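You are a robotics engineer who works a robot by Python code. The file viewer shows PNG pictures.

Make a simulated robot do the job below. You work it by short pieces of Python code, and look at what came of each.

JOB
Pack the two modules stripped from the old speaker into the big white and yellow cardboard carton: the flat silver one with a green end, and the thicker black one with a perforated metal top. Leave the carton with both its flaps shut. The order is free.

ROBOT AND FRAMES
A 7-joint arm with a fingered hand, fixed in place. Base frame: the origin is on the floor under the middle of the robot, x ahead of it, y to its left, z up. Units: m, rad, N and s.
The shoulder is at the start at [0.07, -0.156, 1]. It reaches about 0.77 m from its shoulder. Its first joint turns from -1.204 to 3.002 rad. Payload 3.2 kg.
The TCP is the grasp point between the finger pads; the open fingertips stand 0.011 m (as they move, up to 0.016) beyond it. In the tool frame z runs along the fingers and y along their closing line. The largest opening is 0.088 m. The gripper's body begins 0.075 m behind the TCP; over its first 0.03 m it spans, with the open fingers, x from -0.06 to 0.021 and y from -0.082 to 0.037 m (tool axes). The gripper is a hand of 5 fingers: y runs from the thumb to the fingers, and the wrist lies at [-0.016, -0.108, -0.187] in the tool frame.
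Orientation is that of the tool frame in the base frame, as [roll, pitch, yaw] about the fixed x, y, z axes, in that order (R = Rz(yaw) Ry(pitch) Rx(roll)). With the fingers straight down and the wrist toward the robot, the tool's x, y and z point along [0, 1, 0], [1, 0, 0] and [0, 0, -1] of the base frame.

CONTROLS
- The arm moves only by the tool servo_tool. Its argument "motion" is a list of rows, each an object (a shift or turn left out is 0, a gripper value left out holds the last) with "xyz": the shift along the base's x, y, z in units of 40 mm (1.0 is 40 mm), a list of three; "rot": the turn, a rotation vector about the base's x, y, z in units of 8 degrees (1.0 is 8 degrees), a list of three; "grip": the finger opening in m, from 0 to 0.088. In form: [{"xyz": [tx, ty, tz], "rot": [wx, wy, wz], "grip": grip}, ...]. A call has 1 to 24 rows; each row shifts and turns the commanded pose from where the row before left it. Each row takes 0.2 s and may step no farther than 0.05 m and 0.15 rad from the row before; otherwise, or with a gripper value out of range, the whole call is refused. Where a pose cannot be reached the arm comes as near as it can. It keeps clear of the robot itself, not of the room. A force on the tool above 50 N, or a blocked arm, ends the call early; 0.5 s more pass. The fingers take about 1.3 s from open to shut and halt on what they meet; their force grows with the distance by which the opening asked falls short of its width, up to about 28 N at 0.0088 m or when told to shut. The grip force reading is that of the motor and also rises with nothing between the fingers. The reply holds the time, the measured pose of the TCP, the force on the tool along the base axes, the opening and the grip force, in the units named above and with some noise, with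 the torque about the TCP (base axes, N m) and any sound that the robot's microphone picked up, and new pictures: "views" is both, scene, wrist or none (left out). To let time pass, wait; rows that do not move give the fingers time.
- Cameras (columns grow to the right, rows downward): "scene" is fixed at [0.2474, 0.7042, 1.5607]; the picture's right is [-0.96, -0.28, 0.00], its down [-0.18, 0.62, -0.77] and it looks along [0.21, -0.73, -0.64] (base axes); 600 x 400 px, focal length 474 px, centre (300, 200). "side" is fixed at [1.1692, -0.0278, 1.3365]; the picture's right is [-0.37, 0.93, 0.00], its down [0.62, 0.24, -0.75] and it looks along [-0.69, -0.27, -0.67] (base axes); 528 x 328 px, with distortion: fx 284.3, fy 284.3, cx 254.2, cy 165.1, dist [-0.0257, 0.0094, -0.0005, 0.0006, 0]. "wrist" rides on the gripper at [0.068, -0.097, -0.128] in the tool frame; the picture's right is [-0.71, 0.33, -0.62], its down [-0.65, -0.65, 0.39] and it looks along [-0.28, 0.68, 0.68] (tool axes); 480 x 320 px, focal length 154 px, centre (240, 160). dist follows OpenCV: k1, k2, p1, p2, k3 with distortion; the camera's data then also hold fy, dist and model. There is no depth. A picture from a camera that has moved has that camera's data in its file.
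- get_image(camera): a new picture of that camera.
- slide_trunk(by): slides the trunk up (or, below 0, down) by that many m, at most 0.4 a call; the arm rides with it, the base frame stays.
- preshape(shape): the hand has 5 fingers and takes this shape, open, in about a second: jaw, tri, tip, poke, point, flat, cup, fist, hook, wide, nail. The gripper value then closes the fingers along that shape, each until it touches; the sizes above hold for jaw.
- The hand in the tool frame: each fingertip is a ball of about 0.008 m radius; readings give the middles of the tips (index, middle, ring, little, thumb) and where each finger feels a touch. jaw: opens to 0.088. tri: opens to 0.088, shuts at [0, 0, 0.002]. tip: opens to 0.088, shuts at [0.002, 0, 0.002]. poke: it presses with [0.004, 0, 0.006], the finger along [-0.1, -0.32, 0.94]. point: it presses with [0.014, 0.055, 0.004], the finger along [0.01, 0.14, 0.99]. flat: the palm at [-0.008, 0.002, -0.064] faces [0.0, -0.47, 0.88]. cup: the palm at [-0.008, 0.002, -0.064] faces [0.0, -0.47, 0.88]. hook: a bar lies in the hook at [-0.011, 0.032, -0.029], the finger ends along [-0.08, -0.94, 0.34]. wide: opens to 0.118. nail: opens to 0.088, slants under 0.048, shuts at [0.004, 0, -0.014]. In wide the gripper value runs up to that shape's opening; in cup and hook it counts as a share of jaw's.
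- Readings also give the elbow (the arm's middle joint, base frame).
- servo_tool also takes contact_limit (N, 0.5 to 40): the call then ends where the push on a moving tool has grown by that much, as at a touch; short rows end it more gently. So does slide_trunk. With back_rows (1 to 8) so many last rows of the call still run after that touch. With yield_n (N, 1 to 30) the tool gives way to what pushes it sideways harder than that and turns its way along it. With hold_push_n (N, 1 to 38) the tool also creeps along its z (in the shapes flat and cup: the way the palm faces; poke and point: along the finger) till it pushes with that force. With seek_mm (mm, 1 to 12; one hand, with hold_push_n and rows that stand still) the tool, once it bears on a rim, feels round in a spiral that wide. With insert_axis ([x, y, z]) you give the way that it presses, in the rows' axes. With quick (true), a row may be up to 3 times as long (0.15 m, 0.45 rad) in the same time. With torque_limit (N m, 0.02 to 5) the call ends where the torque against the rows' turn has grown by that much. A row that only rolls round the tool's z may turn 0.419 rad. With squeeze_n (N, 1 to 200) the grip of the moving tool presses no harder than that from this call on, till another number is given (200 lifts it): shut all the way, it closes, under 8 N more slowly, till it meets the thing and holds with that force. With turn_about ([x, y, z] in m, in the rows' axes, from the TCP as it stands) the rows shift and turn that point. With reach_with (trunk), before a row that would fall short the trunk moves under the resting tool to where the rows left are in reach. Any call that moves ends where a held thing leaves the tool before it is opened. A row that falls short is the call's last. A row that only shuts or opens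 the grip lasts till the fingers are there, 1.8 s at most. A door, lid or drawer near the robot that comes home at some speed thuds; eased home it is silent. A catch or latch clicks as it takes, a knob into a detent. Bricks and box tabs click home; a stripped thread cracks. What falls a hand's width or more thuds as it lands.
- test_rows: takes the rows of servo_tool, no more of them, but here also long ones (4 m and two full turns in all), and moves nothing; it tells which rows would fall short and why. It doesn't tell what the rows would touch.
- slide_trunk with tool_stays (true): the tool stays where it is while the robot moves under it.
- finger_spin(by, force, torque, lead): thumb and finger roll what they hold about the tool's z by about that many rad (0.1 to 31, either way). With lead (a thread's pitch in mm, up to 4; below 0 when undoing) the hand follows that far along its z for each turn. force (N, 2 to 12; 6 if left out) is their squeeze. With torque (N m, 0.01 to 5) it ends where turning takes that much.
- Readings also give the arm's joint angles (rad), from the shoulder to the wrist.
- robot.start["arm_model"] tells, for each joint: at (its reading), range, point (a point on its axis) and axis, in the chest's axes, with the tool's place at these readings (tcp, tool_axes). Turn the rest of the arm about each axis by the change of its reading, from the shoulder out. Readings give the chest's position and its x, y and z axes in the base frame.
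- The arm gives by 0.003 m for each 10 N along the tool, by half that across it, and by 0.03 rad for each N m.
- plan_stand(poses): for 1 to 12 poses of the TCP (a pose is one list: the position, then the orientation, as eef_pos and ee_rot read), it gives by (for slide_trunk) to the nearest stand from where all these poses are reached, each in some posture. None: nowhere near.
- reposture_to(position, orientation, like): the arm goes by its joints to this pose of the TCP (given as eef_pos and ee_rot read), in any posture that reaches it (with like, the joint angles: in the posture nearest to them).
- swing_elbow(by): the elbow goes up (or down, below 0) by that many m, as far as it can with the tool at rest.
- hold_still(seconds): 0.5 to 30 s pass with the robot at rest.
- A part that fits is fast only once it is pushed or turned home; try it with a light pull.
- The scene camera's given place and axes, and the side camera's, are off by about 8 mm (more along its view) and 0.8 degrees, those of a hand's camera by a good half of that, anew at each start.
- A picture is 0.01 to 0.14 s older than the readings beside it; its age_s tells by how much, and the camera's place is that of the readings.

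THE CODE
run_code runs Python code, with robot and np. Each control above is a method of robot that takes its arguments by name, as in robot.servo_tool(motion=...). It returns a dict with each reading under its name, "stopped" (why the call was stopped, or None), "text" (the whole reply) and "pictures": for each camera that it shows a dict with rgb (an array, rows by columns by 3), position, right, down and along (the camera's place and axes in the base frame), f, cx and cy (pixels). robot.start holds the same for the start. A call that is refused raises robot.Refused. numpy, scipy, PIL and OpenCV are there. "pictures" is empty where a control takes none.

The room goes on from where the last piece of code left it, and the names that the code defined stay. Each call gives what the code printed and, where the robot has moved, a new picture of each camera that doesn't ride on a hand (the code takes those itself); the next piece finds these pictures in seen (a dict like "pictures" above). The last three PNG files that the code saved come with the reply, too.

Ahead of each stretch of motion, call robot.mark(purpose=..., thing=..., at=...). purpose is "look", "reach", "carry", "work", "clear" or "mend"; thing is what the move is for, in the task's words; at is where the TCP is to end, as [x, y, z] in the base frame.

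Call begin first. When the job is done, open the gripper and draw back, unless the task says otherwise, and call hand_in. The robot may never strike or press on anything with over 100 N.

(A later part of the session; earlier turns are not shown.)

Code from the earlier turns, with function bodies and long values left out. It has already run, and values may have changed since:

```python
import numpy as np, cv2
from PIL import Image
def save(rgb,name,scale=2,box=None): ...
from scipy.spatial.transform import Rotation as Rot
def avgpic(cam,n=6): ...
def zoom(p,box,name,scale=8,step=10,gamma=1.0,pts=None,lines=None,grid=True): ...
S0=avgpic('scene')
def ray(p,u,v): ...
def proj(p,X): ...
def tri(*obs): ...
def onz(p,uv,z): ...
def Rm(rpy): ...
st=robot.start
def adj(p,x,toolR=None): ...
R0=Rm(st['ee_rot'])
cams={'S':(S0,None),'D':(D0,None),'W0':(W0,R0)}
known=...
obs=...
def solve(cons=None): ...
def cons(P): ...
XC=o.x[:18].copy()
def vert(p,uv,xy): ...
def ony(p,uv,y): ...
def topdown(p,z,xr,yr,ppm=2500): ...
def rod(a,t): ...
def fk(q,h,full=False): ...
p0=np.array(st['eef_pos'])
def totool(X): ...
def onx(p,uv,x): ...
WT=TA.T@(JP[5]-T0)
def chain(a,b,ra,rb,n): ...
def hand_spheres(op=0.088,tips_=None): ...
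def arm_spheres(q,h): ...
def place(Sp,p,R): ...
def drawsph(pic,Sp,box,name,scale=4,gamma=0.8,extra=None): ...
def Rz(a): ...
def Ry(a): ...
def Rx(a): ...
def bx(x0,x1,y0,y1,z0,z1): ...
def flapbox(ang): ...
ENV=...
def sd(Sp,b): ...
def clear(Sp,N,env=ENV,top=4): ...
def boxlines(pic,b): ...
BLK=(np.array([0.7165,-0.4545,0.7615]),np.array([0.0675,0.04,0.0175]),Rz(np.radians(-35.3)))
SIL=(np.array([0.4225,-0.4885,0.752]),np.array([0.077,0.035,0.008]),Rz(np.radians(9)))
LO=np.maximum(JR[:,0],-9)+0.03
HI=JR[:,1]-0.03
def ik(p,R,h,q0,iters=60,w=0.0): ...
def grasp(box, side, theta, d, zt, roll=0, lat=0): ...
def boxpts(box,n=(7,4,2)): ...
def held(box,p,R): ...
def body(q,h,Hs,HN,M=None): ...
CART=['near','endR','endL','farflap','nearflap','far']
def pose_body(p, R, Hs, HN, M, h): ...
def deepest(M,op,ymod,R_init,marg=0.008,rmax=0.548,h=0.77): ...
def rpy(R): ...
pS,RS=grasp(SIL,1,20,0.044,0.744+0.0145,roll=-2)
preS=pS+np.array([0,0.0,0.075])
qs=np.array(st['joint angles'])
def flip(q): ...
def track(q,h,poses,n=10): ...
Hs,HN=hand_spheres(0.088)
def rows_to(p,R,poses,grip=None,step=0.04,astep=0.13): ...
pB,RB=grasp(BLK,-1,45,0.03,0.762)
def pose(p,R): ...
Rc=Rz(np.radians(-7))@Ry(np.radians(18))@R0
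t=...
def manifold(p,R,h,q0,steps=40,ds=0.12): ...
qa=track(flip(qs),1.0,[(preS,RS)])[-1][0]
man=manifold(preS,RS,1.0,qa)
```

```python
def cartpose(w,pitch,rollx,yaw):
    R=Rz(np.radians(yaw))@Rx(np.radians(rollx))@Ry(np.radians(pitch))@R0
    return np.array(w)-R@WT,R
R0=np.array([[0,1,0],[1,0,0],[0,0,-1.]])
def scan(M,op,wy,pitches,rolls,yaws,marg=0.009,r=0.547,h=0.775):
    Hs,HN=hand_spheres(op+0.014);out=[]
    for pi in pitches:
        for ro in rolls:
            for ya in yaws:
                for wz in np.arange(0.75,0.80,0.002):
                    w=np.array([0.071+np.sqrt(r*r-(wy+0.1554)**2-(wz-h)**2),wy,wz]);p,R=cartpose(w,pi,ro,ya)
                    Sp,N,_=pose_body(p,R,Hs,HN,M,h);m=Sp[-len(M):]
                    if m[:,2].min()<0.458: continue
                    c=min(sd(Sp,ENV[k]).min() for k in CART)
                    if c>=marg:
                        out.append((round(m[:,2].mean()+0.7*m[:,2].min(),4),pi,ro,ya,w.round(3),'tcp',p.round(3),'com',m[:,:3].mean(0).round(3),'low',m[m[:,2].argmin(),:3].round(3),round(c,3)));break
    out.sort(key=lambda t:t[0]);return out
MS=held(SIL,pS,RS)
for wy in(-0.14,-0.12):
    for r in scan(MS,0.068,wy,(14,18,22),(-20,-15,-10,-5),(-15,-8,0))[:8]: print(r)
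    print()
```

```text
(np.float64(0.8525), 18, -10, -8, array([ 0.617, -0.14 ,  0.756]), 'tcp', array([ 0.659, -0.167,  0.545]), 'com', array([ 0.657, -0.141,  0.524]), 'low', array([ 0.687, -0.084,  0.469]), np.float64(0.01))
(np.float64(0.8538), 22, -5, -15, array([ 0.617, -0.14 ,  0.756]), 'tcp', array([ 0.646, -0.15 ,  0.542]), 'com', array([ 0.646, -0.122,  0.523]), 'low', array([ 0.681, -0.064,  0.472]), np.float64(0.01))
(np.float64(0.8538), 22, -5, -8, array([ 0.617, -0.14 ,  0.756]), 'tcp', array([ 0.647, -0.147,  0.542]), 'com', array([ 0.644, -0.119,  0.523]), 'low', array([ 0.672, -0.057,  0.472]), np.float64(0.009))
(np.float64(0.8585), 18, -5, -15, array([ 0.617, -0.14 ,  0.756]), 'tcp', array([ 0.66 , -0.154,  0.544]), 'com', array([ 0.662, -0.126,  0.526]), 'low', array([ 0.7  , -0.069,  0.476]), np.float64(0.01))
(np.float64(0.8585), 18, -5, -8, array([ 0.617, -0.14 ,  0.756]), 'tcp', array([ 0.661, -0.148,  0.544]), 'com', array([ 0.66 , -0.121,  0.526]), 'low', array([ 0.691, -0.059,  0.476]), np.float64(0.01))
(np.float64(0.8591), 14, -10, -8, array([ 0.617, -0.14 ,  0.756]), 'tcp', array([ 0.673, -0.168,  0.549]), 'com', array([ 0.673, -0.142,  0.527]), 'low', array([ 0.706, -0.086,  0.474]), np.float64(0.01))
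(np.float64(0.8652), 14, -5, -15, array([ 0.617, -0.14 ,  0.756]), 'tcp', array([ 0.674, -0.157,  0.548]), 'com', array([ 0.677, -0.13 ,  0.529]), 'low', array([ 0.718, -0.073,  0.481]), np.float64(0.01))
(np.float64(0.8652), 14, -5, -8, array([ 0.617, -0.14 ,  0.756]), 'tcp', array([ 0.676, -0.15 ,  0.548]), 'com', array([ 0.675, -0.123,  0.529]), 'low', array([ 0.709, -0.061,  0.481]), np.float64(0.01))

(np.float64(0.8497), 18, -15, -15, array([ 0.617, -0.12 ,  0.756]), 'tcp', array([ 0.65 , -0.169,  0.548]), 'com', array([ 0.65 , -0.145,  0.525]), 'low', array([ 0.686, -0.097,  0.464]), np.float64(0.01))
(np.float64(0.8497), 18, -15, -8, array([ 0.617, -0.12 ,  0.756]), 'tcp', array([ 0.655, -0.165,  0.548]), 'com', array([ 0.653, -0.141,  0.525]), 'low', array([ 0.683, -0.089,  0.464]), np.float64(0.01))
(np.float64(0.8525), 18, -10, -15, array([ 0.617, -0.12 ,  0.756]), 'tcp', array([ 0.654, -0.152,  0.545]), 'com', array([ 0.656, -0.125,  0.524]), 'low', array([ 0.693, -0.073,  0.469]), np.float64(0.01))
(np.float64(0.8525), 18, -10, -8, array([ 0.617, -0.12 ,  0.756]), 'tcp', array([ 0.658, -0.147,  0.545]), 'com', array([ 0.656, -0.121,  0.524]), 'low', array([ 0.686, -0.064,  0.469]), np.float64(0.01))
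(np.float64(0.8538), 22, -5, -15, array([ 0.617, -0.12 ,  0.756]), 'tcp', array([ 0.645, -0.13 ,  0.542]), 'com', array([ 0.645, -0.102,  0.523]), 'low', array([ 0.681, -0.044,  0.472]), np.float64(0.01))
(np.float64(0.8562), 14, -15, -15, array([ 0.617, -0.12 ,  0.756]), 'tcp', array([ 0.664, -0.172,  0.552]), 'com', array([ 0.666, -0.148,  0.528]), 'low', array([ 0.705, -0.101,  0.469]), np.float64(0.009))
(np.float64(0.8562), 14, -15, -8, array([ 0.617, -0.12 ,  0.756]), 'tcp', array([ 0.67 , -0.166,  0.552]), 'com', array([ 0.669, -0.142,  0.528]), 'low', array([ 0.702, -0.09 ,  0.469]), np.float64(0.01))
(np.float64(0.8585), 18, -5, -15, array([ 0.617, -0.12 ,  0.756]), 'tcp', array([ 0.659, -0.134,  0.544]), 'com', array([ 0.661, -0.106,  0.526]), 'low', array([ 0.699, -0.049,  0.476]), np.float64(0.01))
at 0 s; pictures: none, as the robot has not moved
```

```python
cur={}
LOG=[]
def upd(r,show=True):
    cur.update(p=np.array(r['eef_pos']),R=Rm(r['ee_rot']),q=np.array(r['joint angles']),h=r['chest position'][2],r=r,tips=np.array(r['fingertips']))
    LOG.append(r['text'])
    if show: print(r['text'])
    return r
upd(st,False)
def wristpic(n=4):
    return adj(avgpic('wrist',n),XC[12:18],cur['R'])
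def scenepic(n=4): return adj(avgpic('scene',n),XC[0:6])
def sidepic(n=4): return adj(avgpic('side',n),XC[6:12])
def ease_rows(p,R,poses,n,grip=None,ease=True):
    # one smooth path through poses (spline), n rows, gentle start and end
    from scipy.interpolate import PchipInterpolator
    from scipy.spatial.transform import Slerp
    Ps=np.array([p]+[a for a,b in poses]);Rs=Rot.from_matrix([R]+[b for a,b in poses])
    d=np.maximum(np.linalg.norm(np.diff(Ps,axis=0),axis=1),(Rs[1:]*Rs[:-1].inv()).magnitude()/3)+1e-6;s=np.r_[0,np.cumsum(d)]/d.sum();s[-1]=1
    w=np.ones(n)
    if ease and n>=5: w[0]=w[-1]=0.45;w[1]=w[-2]=0.8
    t=np.clip(np.r_[0,np.cumsum(w)]/w.sum(),0,1);PP=PchipInterpolator(s,Ps)(t);RR=Slerp(s,Rs)(t)
    rows=[]
    for i in range(n):
        r={'xyz':((PP[i+1]-PP[i])/0.04).tolist(),'rot':(np.degrees((RR[i+1]*RR[i].inv()).as_rotvec())/8).tolist()}
        if grip is not None:r['grip']=float(grip)
        rows.append(r)
    return rows,list(zip(PP[1:],RR[1:].as_matrix()))
pS,RS=grasp(SIL,1,24,0.044,0.744+0.0155,roll=-2.5)
preS=pS+np.array([-0.01,0.0,0.11])
rows,path=ease_rows(cur['p'],cur['R'],[(preS,RS)],14)
print(robot.test_rows(motion=rows)['text'])
robot.mark(purpose='reach',thing='flat silver module with a green end',at=pS.tolist())
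upd(robot.preshape(shape='tri'))
upd(robot.servo_tool(motion=rows))
W1=wristpic();R1=cur['R'].copy()
zoom(W1,(0,0,480,320),'a.png',3,step=20,lines=boxlines(W1,SIL))
```

```text
every row is in reach
fingertips at the last pose, as now bent (base frame): [[0.395, -0.54, 0.877], [0.38, -0.545, 0.866], [0.362, -0.547, 0.862], [0.337, -0.547, 0.872], [0.372, -0.441, 0.866]]
clock: 0.9
eef_pos: [0.4513, 0.0305, 1.0592]
ee_rot: [-3.14, -0.003, 1.571]
wrist_force: [-0.1, 0.0, 0.1]
ft_torque: [0.0, 0.01, -0.03]
gripper_width: 0.088
gripper_force: 0.1
shape: tri
fingertips: [[0.0099, 0.0497, -0.0013], [-0.0097, 0.0519, 0.004], [-0.0295, -0.0053, -0.044], [-0.0416, -0.0071, -0.0483], [-0.0003, -0.0517, 0.0022]]
joint angles: [2.538, 0.494, 1.312, 1.707, 1.84, 1.435, -1.983]
elbow: [0.2069, -0.2467, 1.1846]
trunk travel left (down, up): [-0.625, 0.215]
chest position: [0.0014, -0.0005, 0.9993]
chest axes: [[1.0, 0.0, -0.0005], [0.0, 1.0, 0.0008], [0.0005, -0.0008, 1.0]]
clock: 4.9
eef_pos: [0.3788, -0.4936, 0.8702]
ee_rot: [3.094, -0.413, 0.174]
wrist_force: [0.4, 0.4, -0.4]
ft_torque: [-0.02, -0.03, -0.01]
gripper_width: 0.088
gripper_force: 0.0
shape: tri
fingertips: [[0.0099, 0.0497, -0.0013], [-0.0097, 0.0519, 0.004], [-0.0283, -0.0051, -0.0472], [-0.0418, -0.0073, -0.0539], [-0.0002, -0.0533, 0.0017]]
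joint angles: [2.506, 2.21, 1.059, 2.164, 0.66, 1.569, -1.745]
elbow: [0.0058, -0.369, 0.8898]
joints allow a turn about the tool's z of: [5.061, -0.873]
trunk travel left (down, up): [-0.625, 0.215]
chest position: [-0.0002, -0.0026, 0.9987]
chest axes: [[1.0, 0.0, 0.0001], [0.0, 1.0, 0.0019], [-0.0001, -0.0019, 1.0]]
at 5 s; pictures: scene, side, a.png
```

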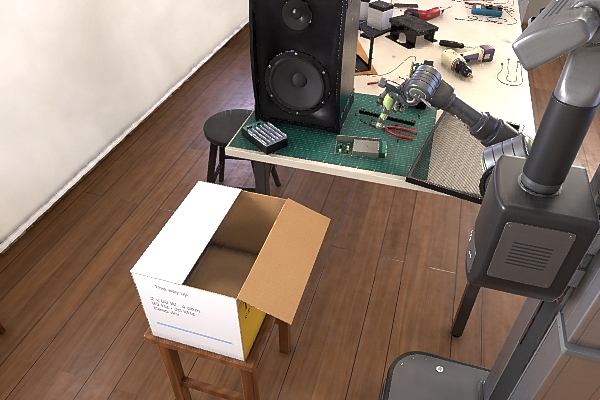

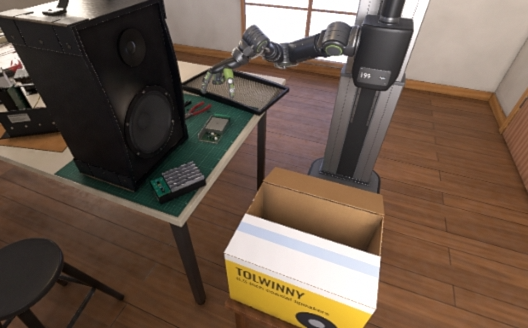

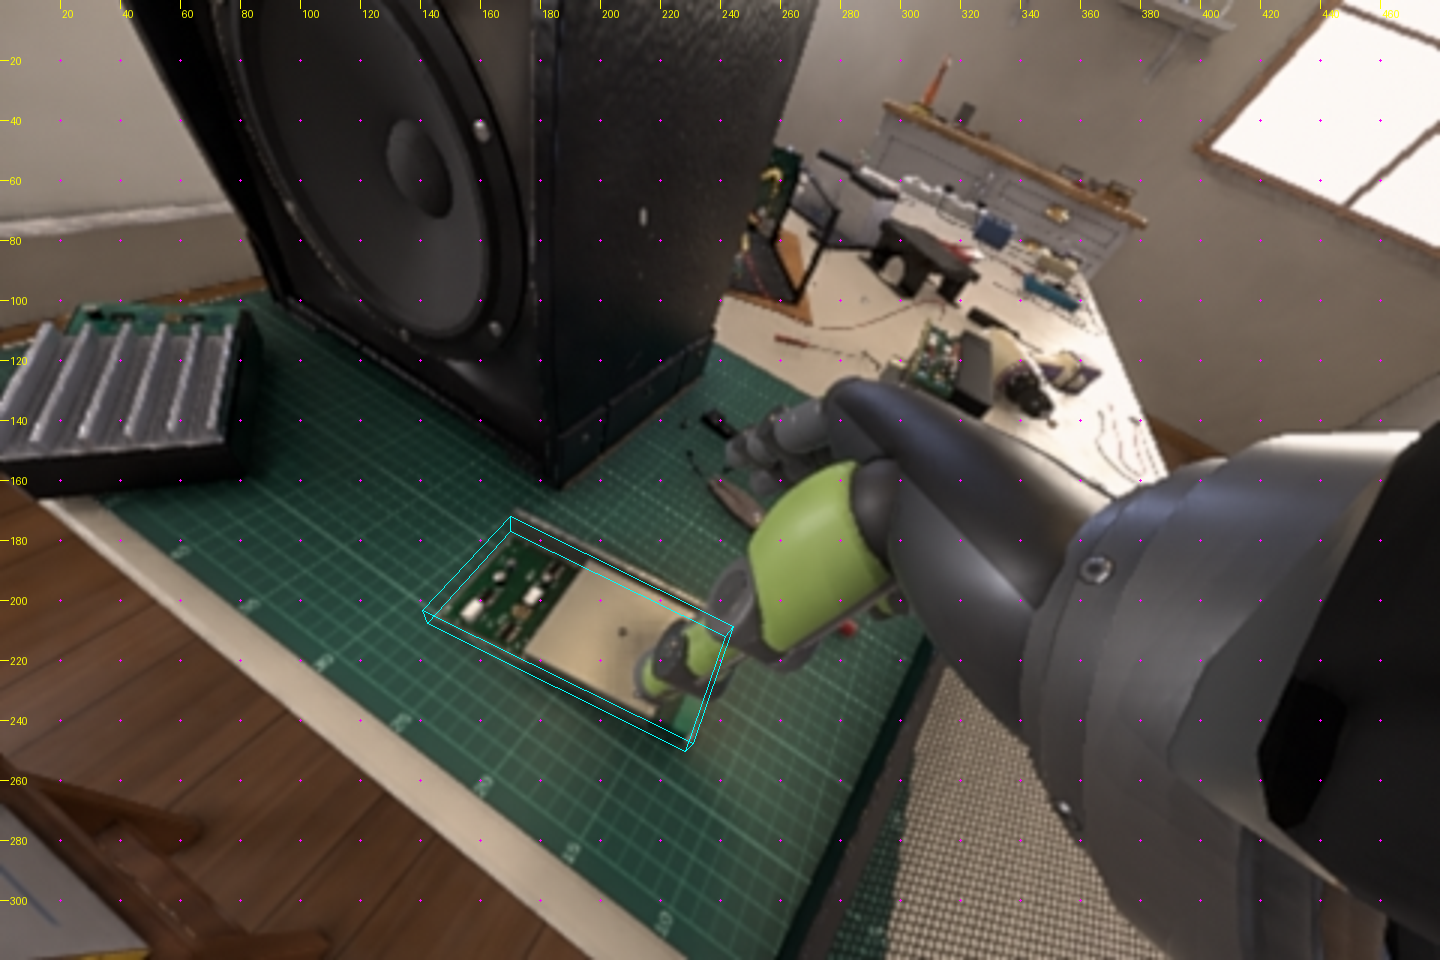

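```python
S1=scenepic(6);D1=sidepic(6);W1=wristpic(8)
tips1=cur['p']+cur['tips']@cur['R'].T
zoom(W1,(130,155,260,260),'a.png',9,step=5,gamma=0.75)
zoom(W1,(0,90,110,175),'b.png',11,step=5,gamma=0.6)
A=Image.new('RGB',(1500,1000))
zoom(S1,(235,112,295,162),'t1.png',12,step=5,gamma=0.6);zoom(S1,(365,85,410,135),'t2.png',10,step=5,pts=proj(S1,tips1[[0,1,4]]));zoom(D1,(190,55,250,105),'t3.png',10,step=5,pts=proj(D1,tips1[[0,1,4]]))
A.paste(Image.open('t1.png'),(0,0));A.paste(Image.open('t2.png'),(760,0));A.paste(Image.open('t3.png'),(760,500));A.save('c.png')
import os
for f in('t1.png','t2.png','t3.png'):os.remove(f)
```

```text
at 5 s; pictures: a.png, b.png, c.png
```

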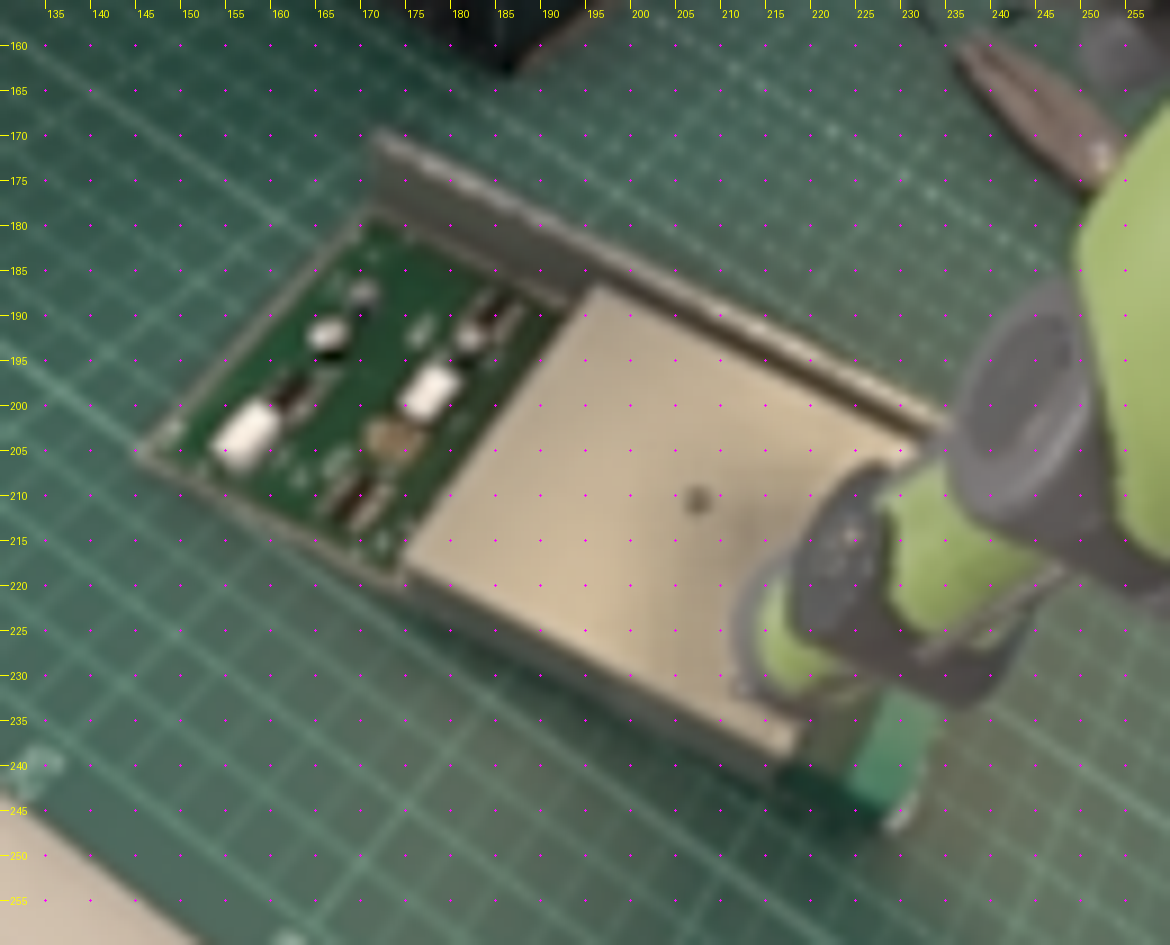

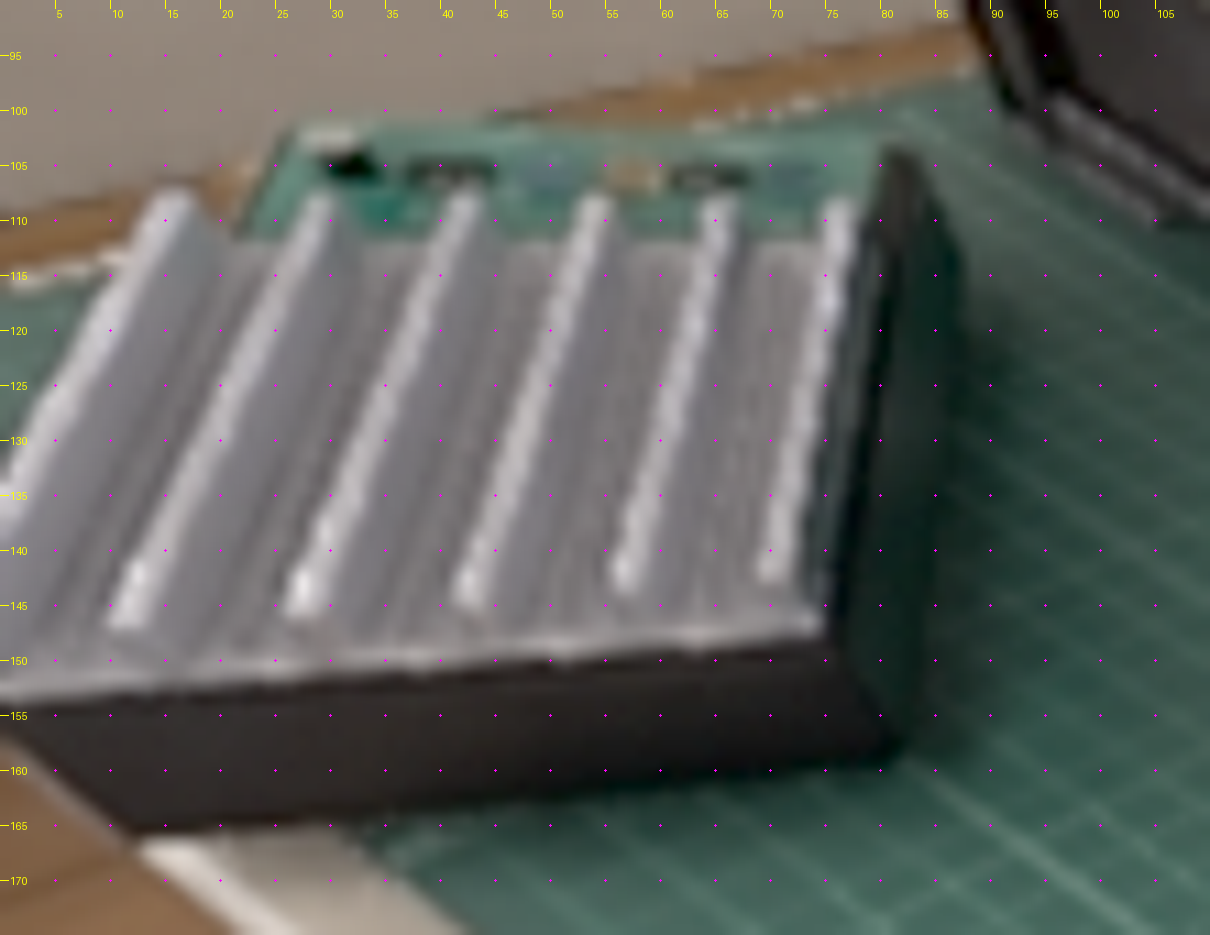

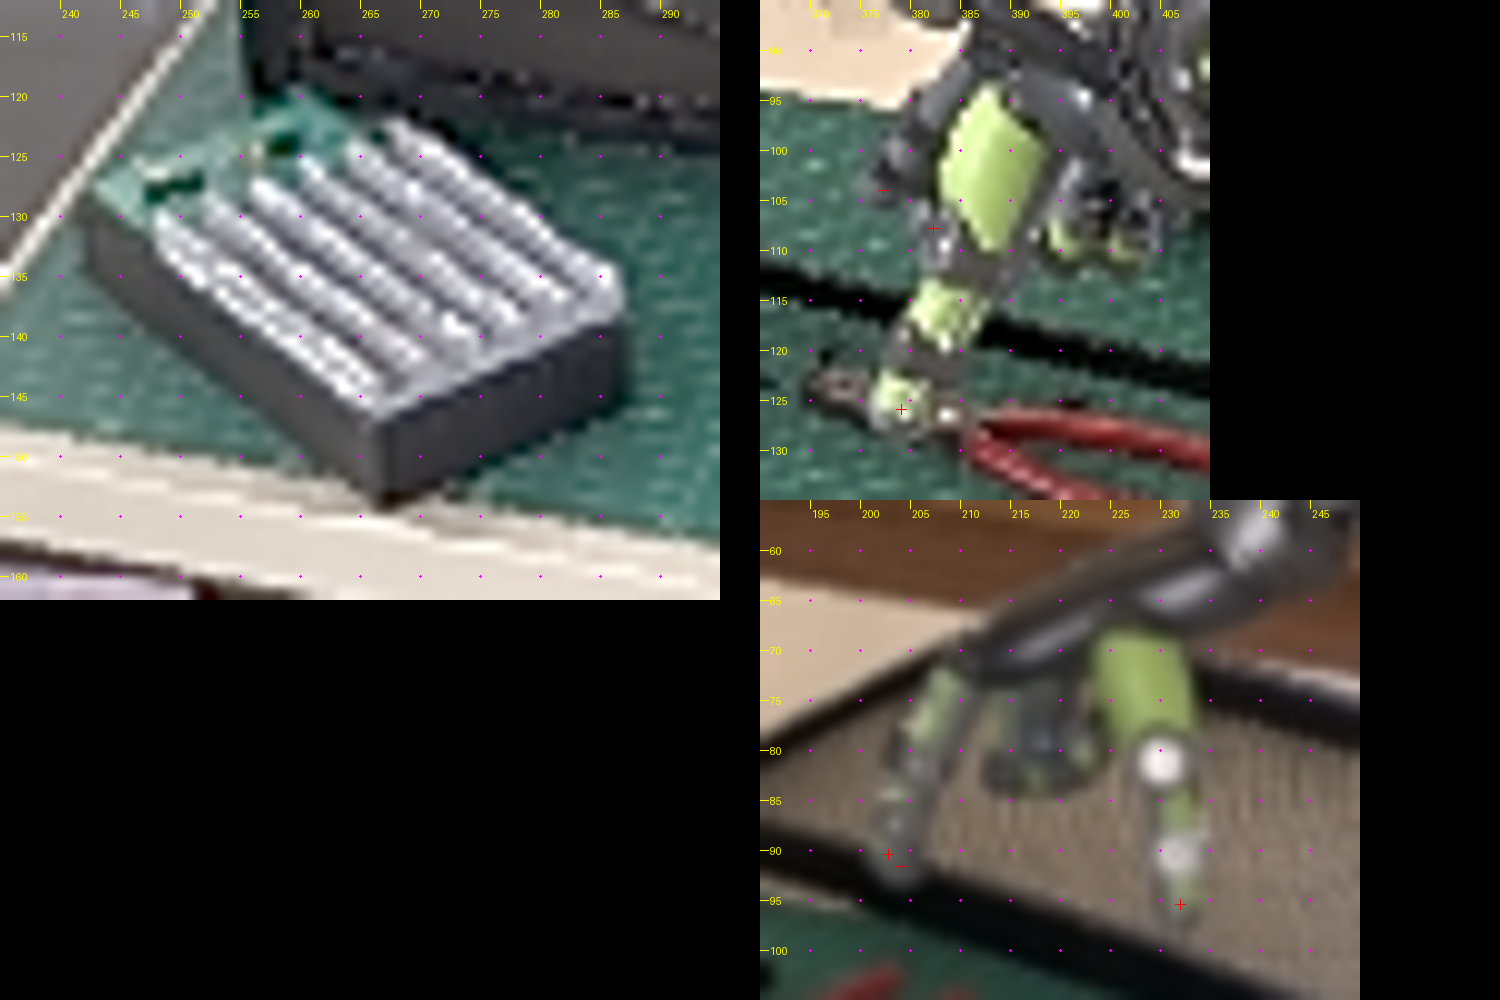

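```python
W1raw=avgpic('wrist',4);cams['W1']=(W1raw,R1)
obs['sscrew']['W1']=(207.5,210.7);obs['cap1']['W1']=(157.5,203.3);obs['cap2']['W1']=(177.5,198.7);obs['swall']['W1']=(171.7,169.7);obs['sc']['W1']=(144.7,205.5)
obs['cvFL']={'W1':(174.3,217.7),'S':(352.7,151),'D':(222,131)}
obs['cvFR']={'W1':(196.3,186.5),'S':(354,139),'D':(205,128.7)}
obs['cvNL']={'W1':(217.5,239),'S':(378.3,152.8),'D':(228.5,119.3)}
obs['spk']={'W1':(186,163.3),'S':(339.5,134)}
obs['kb']['W1']=(12.3,166)
obs['kb2']={'W1':(82,158.5),'S':(287,145.5),'W0':(288.5,239)}
obs['kt2']={'W1':(75,148),'S':(287,138)}
known+= [('S',tips1[4],(378.9,125.5),0.8),('D',tips1[4],(231.7,95.5),0.8),('D',tips1[1],(204,91.3),0.8)]
def cons2(P):
    z=lambda a,b,s:(P[a][2]-P[b][2])/s
    return cons(P)+[z('cvFL','cvFR',.0005),z('cvFL','cvNL',.0005),z('kb','kb2',.0007),z('sc','kb',.002)]
o,C,Pt=solve(cons2);XC=o.x[:18].copy();S,D,W=C['S'],C['D'],C['W0'];W1=C['W1']
print(o.cost,XC.reshape(3,6))
for n in Pt: print(n,Pt[n],{c:(proj(C[c],Pt[n])[0]-uv).round(1).tolist() for c,uv in obs[n].items()})
e=Pt['cvFL']-Pt['cvNL'];print('angle',np.degrees(np.arctan2(e[1],e[0])))
wl=[onz(W1,uv,Pt['swall'][2]) for uv in[(171.7,169.7),(200,184),(235,201.5)]];print('wall outer',wl,np.degrees(np.arctan2(*(wl[0]-wl[2])[[1,0]])))
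X,e_=tri((adj(S0,XC[:6]),(397,110)),(D,(220,82.5)));print('curled',cur['R'].T@(X-cur['p']),e_)
```

```text
15.233992540670513 [[ 0.003   0.0004 -0.0053  0.0035  0.002   0.012 ]
 [-0.0009 -0.0042  0.0007 -0.0037  0.0004  0.0111]
 [-0.0001 -0.0059 -0.0052  0.0016  0.0041  0.0017]]
A [ 0.8466 -0.2459  0.7117] {'S': [0.0, -0.3], 'D': [0.1, 0.0]}
B [0.8454 0.1144 0.712 ] {'S': [0.2, 0.1], 'D': [0.1, 0.2], 'W0': [0.2, 0.2]}
C [ 0.7111 -0.247   0.7094] {'S': [-0.2, -0.1], 'D': [0.0, -0.3]}
Dd [0.711  0.1143 0.7097] {'S': [0.0, 0.4], 'D': [-0.2, -0.0], 'W0': [0.1, -0.2]}
E [ 0.5751 -0.2455  0.7111] {'S': [0.1, -0.2], 'D': [0.1, 0.1]}
F [0.5755 0.1132 0.7111] {'S': [0.0, -0.4], 'D': [-0.1, 0.2], 'W0': [-0.5, -0.0]}
G [ 0.4493 -0.2463  0.6658] {'S': [0.1, 0.2], 'D': [-0.2, -0.1], 'W0': [0.0, -0.2]}
H [0.4506 0.1143 0.6657] {'S': [-0.1, -0.1], 'D': [-0.1, -0.1], 'W0': [-0.1, 0.0]}
mat [ 0.8135 -0.3949  0.7425] {'S': [-0.2, -0.2], 'D': [0.1, -0.1]}
tabbot [ 0.8224 -0.3841  0.7132] {'S': [0.1, -0.1], 'D': [0.1, 0.1]}
kb [ 0.684  -0.3835  0.7434] {'S': [0.0, 0.0], 'D': [-0.1, -0.0], 'W0': [-0.6, -0.2], 'W1': [0.0, 0.0]}
kt [ 0.685  -0.3832  0.773 ] {'S': [-0.3, 0.4], 'D': [0.1, -0.0], 'W0': [0.7, 0.3]}
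kp1 [ 0.7925 -0.4616  0.7706] {'S': [-0.2, 0.4], 'D': [-0.2, -0.4]}
kp2 [ 0.7547 -0.5175  0.7763] {'S': [0.1, -0.2], 'D': [0.1, 0.2]}
kg2 [ 0.7223 -0.5     0.7829] {'S': [0.2, -0.2], 'D': [-0.1, -0.1], 'W0': [-0.4, -0.3]}
kg3 [ 0.6397 -0.4471  0.7781] {'D': [0.3, 0.5], 'W0': [0.9, 0.2]}
sscrew [ 0.4039 -0.492   0.7595] {'S': [-0.4, -0.2], 'D': [-0.2, -0.0], 'W1': [0.1, 0.2]}
cap1 [ 0.4785 -0.4579  0.7515] {'S': [0.1, 0.1], 'D': [0.0, -0.0], 'W0': [0.1, -0.1], 'W1': [0.0, 0.0]}
cap2 [ 0.4594 -0.4821  0.7526] {'S': [0.1, -0.2], 'D': [-0.0, 0.1], 'W0': [-0.0, -0.1], 'W1': [0.0, 0.1]}
pl1 [ 0.2723 -0.6288  0.7473] {'S': [-0.0, 0.0], 'D': [-0.0, -0.0]}
pl2 [ 0.2803 -0.59    0.7472] {'S': [-0.0, 0.1], 'D': [-0.0, -0.1]}
screw [ 0.3217 -0.5762  0.7426] {'S': [0.1, -0.2], 'D': [0.1, 0.3]}
swall [ 0.5018 -0.5124  0.7682] {'S': [0.0, -0.5], 'D': [0.0, 0.6], 'W0': [0.1, 0.3], 'W1': [-0.1, 0.1]}
sc [ 0.493  -0.4459  0.744 ] {'S': [-0.7, -0.2], 'D': [-0.2, -0.0], 'W0': [0.0, -0.1], 'W1': [0.2, 0.4]}
cvFL [ 0.4392 -0.4534  0.7594] {'W1': [-0.1, -0.2], 'S': [0.1, 0.2], 'D': [0.2, -0.3]}
cvFR [ 0.4489 -0.5175  0.7594] {'W1': [-0.1, -0.2], 'S': [0.2, 0.3], 'D': [-0.0, -0.4]}
cvNL [ 0.3652 -0.465   0.7595] {'W1': [-0.0, -0.1], 'S': [0.1, 0.4], 'D': [-0.1, 0.1]}
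spk [ 0.5038 -0.5543  0.7468] {'W1': [0.1, 0.2], 'S': [-0.3, -0.3]}
kb2 [ 0.641  -0.447   0.7433] {'W1': [-0.2, -0.4], 'S': [0.4, 0.2], 'W0': [-0.1, 0.2]}
kt2 [ 0.641  -0.4469  0.7696] {'W1': [-0.0, -0.2], 'S': [0.2, 0.5]}
angle 8.93458487176792
wall outer [array([ 0.5019, -0.5127,  0.7682]), array([ 0.444 , -0.5209,  0.7682]), array([ 0.3735, -0.5313,  0.7682])] 8.26448531609381
curled [-0.0367  0.0051 -0.0331] [0.0004, 0.0004]
at 5 s; pictures: none, as the robot has not moved
```

```python
ENV['table']=bx(0.05,0.823,-2,-0.384,0.714,0.7432)
SIL=(np.array([0.4225,-0.4902,0.7513]),np.array([0.077,0.034,0.0081]),Rz(np.radians(8.7)))
pS,RS=grasp(SIL,1,23,0.044,0.7594,roll=-3,lat=-0.0007)
print(pS,[(pS+RS@t) for t in cur['tips']])
Hs,HN=hand_spheres(tips_=cur['tips'])
tr=track(cur['q'],cur['h'],[(pS,RS)]);print(tr[-1],clear(*body(tr[-1][0],cur['h'],Hs,HN)))
rows,_=ease_rows(cur['p'],cur['R'],[(pS+np.array([0,0,0.024]),RS)],5)
upd(robot.servo_tool(motion=rows))
W2=wristpic(6)
zoom(W2,(100,100,320,300),'a.png',5,step=10,lines=boxlines(W2,SIL),gamma=0.8)
```

```text
[ 0.39   -0.4959  0.7594] [array([ 0.406 , -0.5434,  0.7671]), array([ 0.3906, -0.5486,  0.7547]), array([ 0.345 , -0.4959,  0.7915]), array([ 0.3298, -0.496 ,  0.7923]), array([ 0.3824, -0.4433,  0.755 ])]
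(array([ 2.4303,  2.2972,  0.7925,  2.0788,  0.4466,  1.2797, -1.6155]), np.float64(2.470657026206938e-07)) [(0.0035, 'table', 'middletip'), (0.0338, 'grille', 'elbow'), (0.0882, 'speaker', 'indextip'), (0.1073, 'spk2', 'index')]
clock: 6.3
eef_pos: [0.3909, -0.494, 0.7824]
ee_rot: [3.085, -0.405, 0.177]
wrist_force: [0.5, 0.2, -0.4]
ft_torque: [-0.03, 0.0, -0.01]
gripper_width: 0.088
gripper_force: 0.0
shape: tri
fingertips: [[0.0099, 0.0497, -0.0013], [-0.0097, 0.0519, 0.004], [-0.0283, -0.0051, -0.0472], [-0.0418, -0.0073, -0.0539], [-0.0002, -0.0533, 0.0017]]
joint angles: [2.436, 2.271, 0.843, 2.107, 0.492, 1.339, -1.632]
elbow: [-0.0073, -0.3579, 0.8783]
joints allow a turn about the tool's z of: [5.061, -0.873]
trunk travel left (down, up): [-0.625, 0.215]
chest position: [-0.0002, -0.0027, 0.9987]
chest axes: [[1.0, 0.0, 0.0001], [0.0, 1.0, 0.002], [-0.0001, -0.002, 1.0]]
at 6 s; pictures: scene, side, a.png
```

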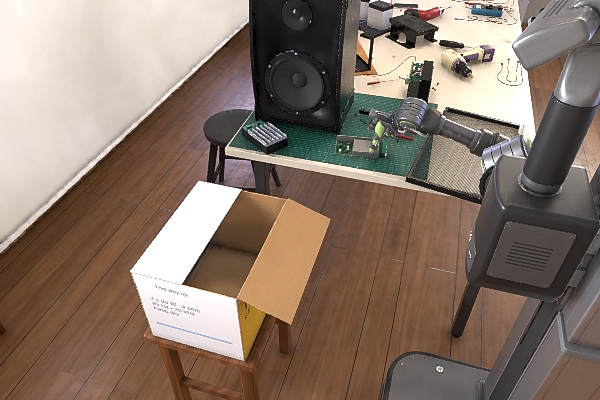

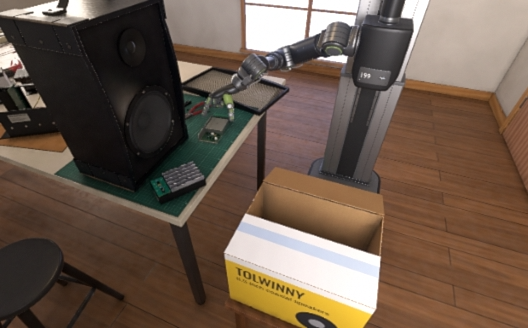

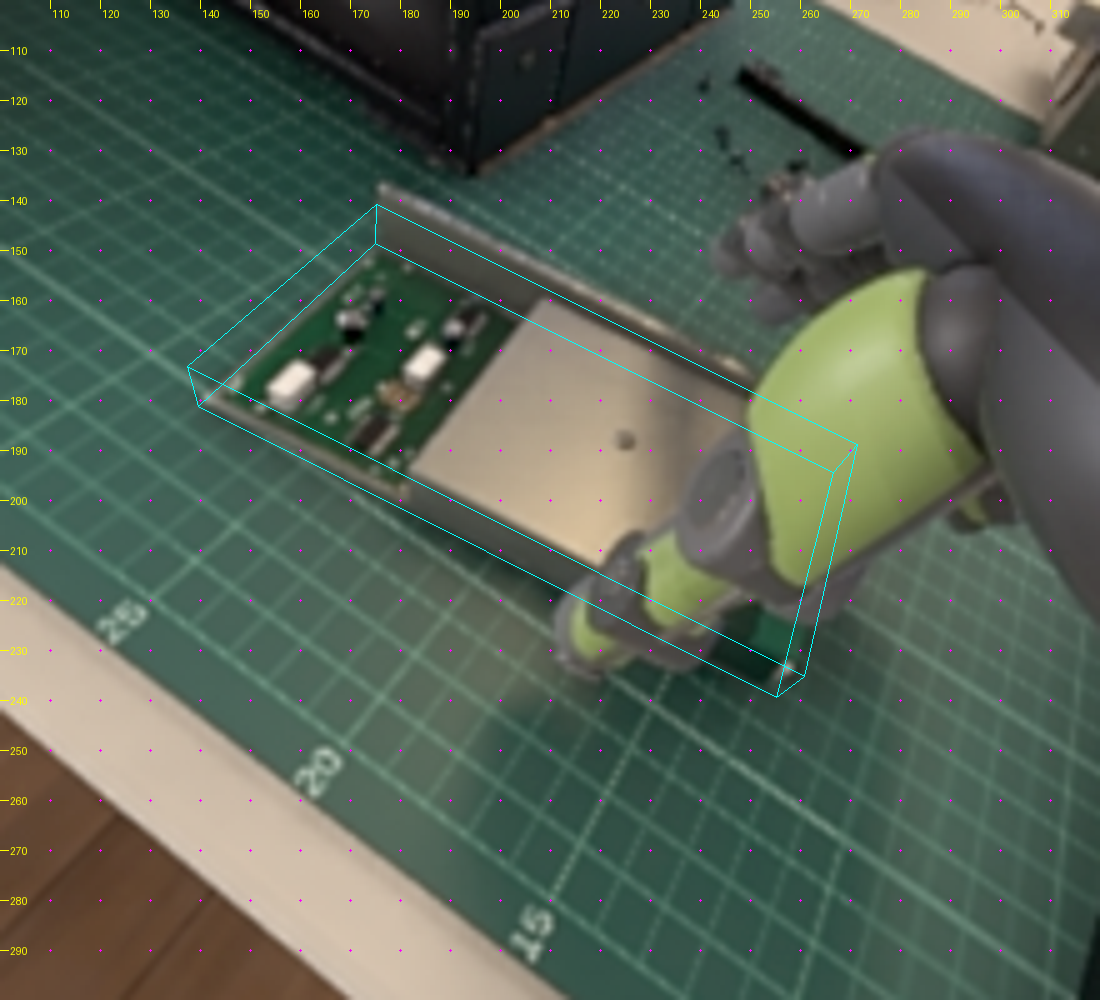

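```python
for n,uv in[('sscrew',(225,188)),('cvFL',(182,193.3)),('cvFR',(208,159.7))]: print(n,proj(W2,Pt[n]),uv,tri((W1,obs[n]['W1']),(W2,uv)))
rows,_=ease_rows(cur['p'],cur['R'],[(pS+np.array([0,-0.0005,0]),RS)],3)
r=upd(robot.servo_tool(motion=rows,contact_limit=5))
if not r['stopped']:
    r=upd(robot.servo_tool(motion=[{'grip':0.056}]))
W3=wristpic(4)
zoom(W3,(100,80,340,280),'a.png',5,step=10,lines=boxlines(W3,SIL),gamma=0.8)
D2=sidepic();zoom(D2,(180,80,260,150),'b.png',12,gamma=0.7)
```

```text
sscrew [[225.349  189.1632]] (225, 188) (array([ 0.4042, -0.4907,  0.7631]), [0.0004, 0.0004])
cvFL [[181.2088 195.1675]] (182, 193.3) (array([ 0.4349, -0.449 ,  0.7747]), [0.0001, 0.0001])
cvFR [[208.4732 159.2895]] (208, 159.7) (array([ 0.4497, -0.5189,  0.7563]), [0.0004, 0.0004])
clock: 7.7
eef_pos: [0.3904, -0.4959, 0.7594]
ee_rot: [3.088, -0.396, 0.167]
wrist_force: [-0.1, 1.3, -0.5]
ft_torque: [0.01, 0.01, 0.0]
gripper_width: 0.088
gripper_force: 0.1
shape: tri
fingertips: [[0.0099, 0.0497, -0.0013], [-0.0097, 0.0519, 0.004], [-0.0283, -0.0051, -0.0472], [-0.0418, -0.0073, -0.0539], [-0.0002, -0.0533, 0.0017]]
joint angles: [2.419, 2.278, 0.789, 2.08, 0.449, 1.286, -1.593]
elbow: [-0.0113, -0.3606, 0.8754]
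joints allow a turn about the tool's z of: [5.061, -0.873]
trunk travel left (down, up): [-0.625, 0.215]
chest position: [-0.0003, -0.0026, 0.9988]
chest axes: [[1.0, 0.0, 0.0002], [0.0, 1.0, 0.0019], [-0.0002, -0.0019, 1.0]]
clock: 9.0
eef_pos: [0.3902, -0.4958, 0.7597]
ee_rot: [3.088, -0.399, 0.167]
wrist_force: [-0.2, 0.5, 0.8]
mean force: [-0.13, 0.09, 0.26]
ft_torque: [0.06, -0.01, -0.01]
gripper_width: 0.0607
gripper_force: 24.8
shape: tri
fingertips: [[0.0101, 0.0386, 0.0026], [-0.009, 0.0379, 0.0046], [-0.0289, -0.0049, -0.0495], [-0.0414, -0.0066, -0.0564], [0.0001, -0.0418, 0.0027]]
touch: [[0.0095, 0.0341, -0.0027], [-0.0094, 0.0327, 0.0033], -, -, [-0.0011, -0.0351, 0.0023]]
joint angles: [2.421, 2.278, 0.791, 2.08, 0.45, 1.288, -1.593]
elbow: [-0.0113, -0.3606, 0.8754]
joints allow a turn about the tool's z of: [5.061, -0.873]
trunk travel left (down, up): [-0.625, 0.215]
chest position: [-0.0004, -0.0025, 0.9988]
chest axes: [[1.0, 0.0, 0.0003], [0.0, 1.0, 0.0018], [-0.0003, -0.0018, 1.0]]
at 9 s; pictures: scene, side, a.png, b.png
```

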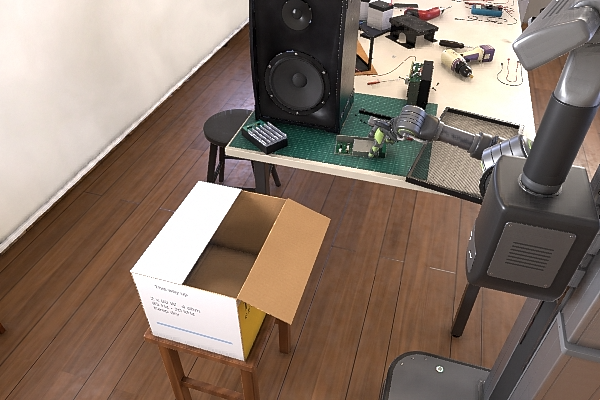

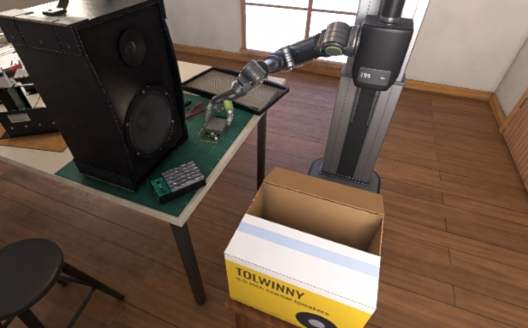

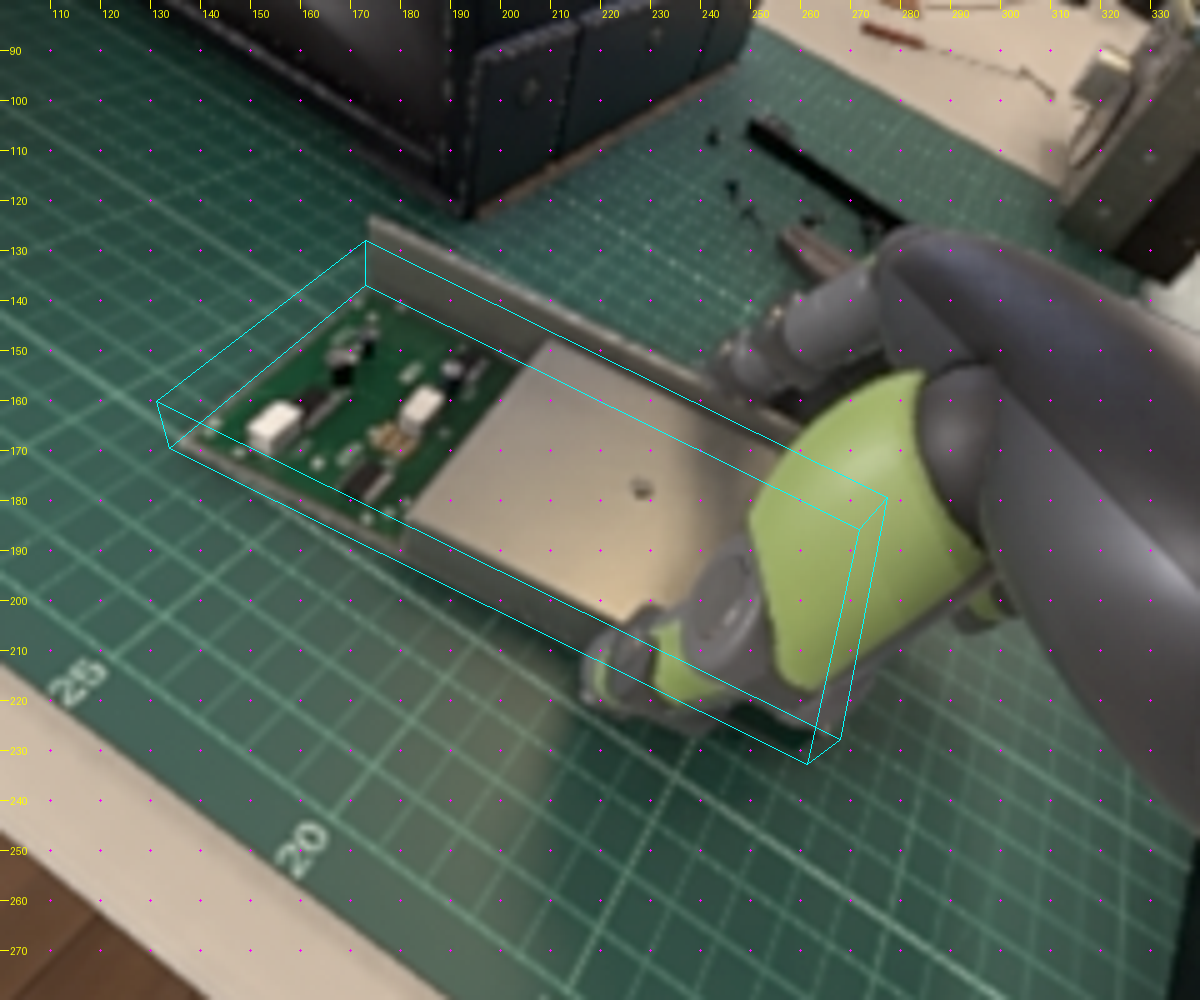

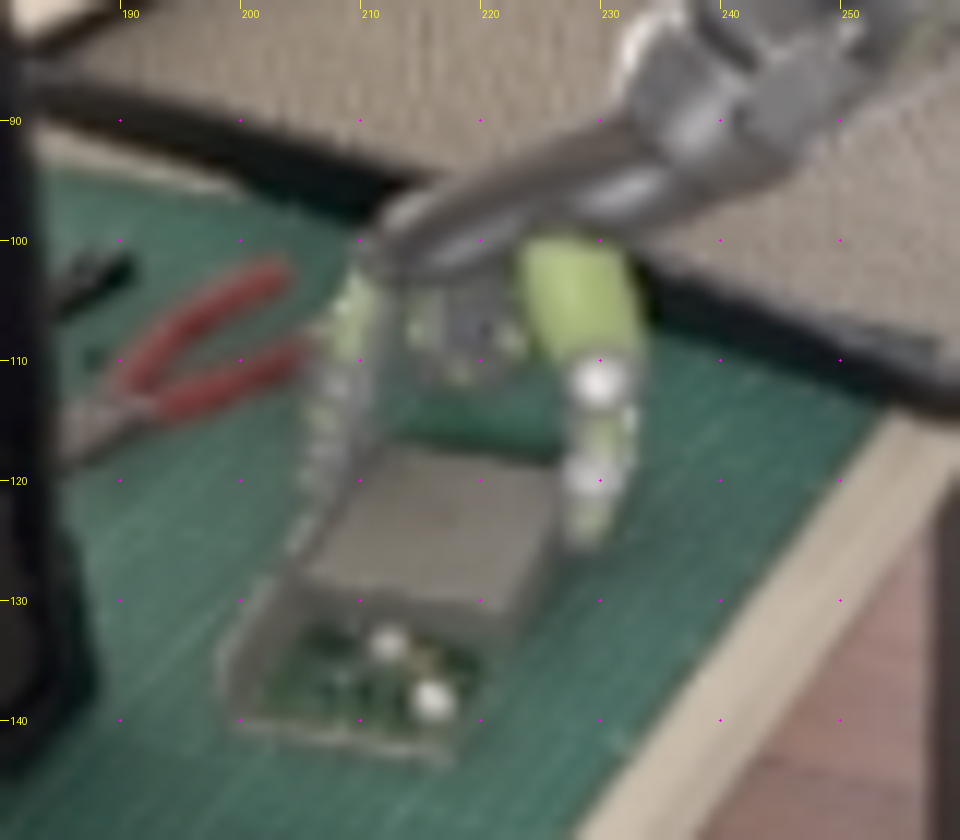

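```python
MS=held((SIL[0]+np.array([0,0,0.002]),SIL[1]+np.array([0,0,0.002]),SIL[2]),cur['p'],cur['R'])
def hand_now(tips=None):
    T=np.array(cur['tips'] if tips is None else tips);Hs,HN=hand_spheres(tips_=T)
    if cur['r']['shape']=='tri':
        Hs=np.r_[Hs,[[-0.031,0.012,-0.035,0.013],[-0.047,0.008,-0.043,0.012],[-0.03,0.03,-0.045,0.012]]];HN=HN+['ring','little','ring']
    return Hs,HN
Hs,HN=hand_now()
def passclear(M,wx,wy,ang,z0,z1,dh,Hs,HN):
    best=(9,)
    for wz in np.arange(z0,z1,0.005):
        p,R=cartpose((wx,wy,wz),*ang);Sp,N,_=pose_body(p,R,Hs,HN,M,wz-dh);c=clear(Sp,N,{k:ENV[k] for k in CART},1)[0]
        if c<best[:3]: best=c+(round(wz,3),)
    return best
for ang in[(18,-12,-8),(22,-12,-8),(15,-12,-8),(18,-12,-3)]:
    for wx in(0.585,0.59,0.595,0.60,0.605,0.61):
        print(ang,wx,passclear(MS,wx,-0.125,ang,0.81,1.04,0.03,Hs,HN))
robot.mark(purpose='carry',thing='flat silver module with a green end',at=[0.655,-0.16,0.548])
rows,_=ease_rows(cur['p'],cur['R'],[(cur['p']+np.array([0,0.003,0.05]),cur['R'])],5)
upd(robot.servo_tool(motion=rows))
W4=wristpic(4)
c_,hf_,Rb_=SIL;SILt=(RS.T@(c_-pS),hf_,RS.T@Rb_)
def heldbox(bt): return (cur['p']+cur['R']@bt[0],bt[1],cur['R']@bt[2])
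zoom(W4,(100,80,340,280),'a.png',5,step=10,lines=boxlines(W4,heldbox(SILt)),gamma=0.8)
```

```text
(18, -12, -8) 0.585 (-0.0025, 'near', 'thumbtip', np.float64(0.81))
(18, -12, -8) 0.59 (0.0025, 'near', 'thumbtip', np.float64(0.81))
(18, -12, -8) 0.595 (0.0075, 'near', 'thumbtip', np.float64(0.81))
(18, -12, -8) 0.6 (0.0105, 'farflap', 'index', np.float64(0.89))
(18, -12, -8) 0.605 (0.0055, 'farflap', 'index', np.float64(0.89))
(18, -12, -8) 0.61 (0.0005, 'farflap', 'index', np.float64(0.89))
(22, -12, -8) 0.585 (-0.0106, 'near', 'thumb', np.float64(0.81))
(22, -12, -8) 0.59 (-0.0089, 'near', 'thumb', np.float64(0.81))
(22, -12, -8) 0.595 (-0.0064, 'near', 'thumbtip', np.float64(0.81))
(22, -12, -8) 0.6 (-0.0014, 'near', 'thumbtip', np.float64(0.81))
(22, -12, -8) 0.605 (0.0036, 'near', 'thumbtip', np.float64(0.81))
(22, -12, -8) 0.61 (0.0086, 'near', 'thumbtip', np.float64(0.81))
(15, -12, -8) 0.585 (0.0079, 'near', 'thumbtip', np.float64(0.81))
(15, -12, -8) 0.59 (0.0103, 'farflap', 'index', np.float64(0.9))
(15, -12, -8) 0.595 (0.0053, 'farflap', 'index', np.float64(0.9))
(15, -12, -8) 0.6 (0.0003, 'farflap', 'index', np.float64(0.9))
(15, -12, -8) 0.605 (-0.0047, 'farflap', 'index', np.float64(0.9))
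(15, -12, -8) 0.61 (-0.0097, 'farflap', 'index', np.float64(0.9))
(18, -12, -3) 0.585 (-0.0003, 'near', 'thumbtip', np.float64(0.81))
(18, -12, -3) 0.59 (0.0047, 'near', 'thumbtip', np.float64(0.81))
(18, -12, -3) 0.595 (0.0097, 'near', 'thumbtip', np.float64(0.81))
(18, -12, -3) 0.6 (0.006, 'farflap', 'ring', np.float64(0.865))
(18, -12, -3) 0.605 (0.001, 'farflap', 'ring', np.float64(0.865))
(18, -12, -3) 0.61 (-0.004, 'farflap', 'ring', np.float64(0.865))
clock: 10.5
eef_pos: [0.3896, -0.4917, 0.8096]
ee_rot: [3.087, -0.394, 0.169]
wrist_force: [0.7, 0.2, -1.0]
ft_torque: [-0.03, 0.07, 0.0]
gripper_width: 0.0607
gripper_force: 17.9
shape: tri
fingertips: [[0.0087, 0.0399, 0.0023], [-0.0098, 0.0387, 0.0029], [-0.0283, -0.0034, -0.0565], [-0.0417, -0.0051, -0.0608], [-0.0001, -0.041, 0.0019]]
touch: [[0.0092, 0.0338, -0.003], [-0.0094, 0.0328, 0.0035], -, -, [-0.0012, -0.0365, 0.0029]]
joint angles: [2.459, 2.241, 0.901, 2.128, 0.539, 1.426, -1.656]
elbow: [-0.0011, -0.3657, 0.885]
joints allow a turn about the tool's z of: [5.236, -0.873]
trunk travel left (down, up): [-0.625, 0.215]
chest position: [-0.0002, -0.0028, 0.9991]
chest axes: [[1.0, 0.0, 0.0001], [0.0, 1.0, 0.0021], [-0.0001, -0.0021, 1.0]]
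at 11 s; pictures: scene, side, a.png
```

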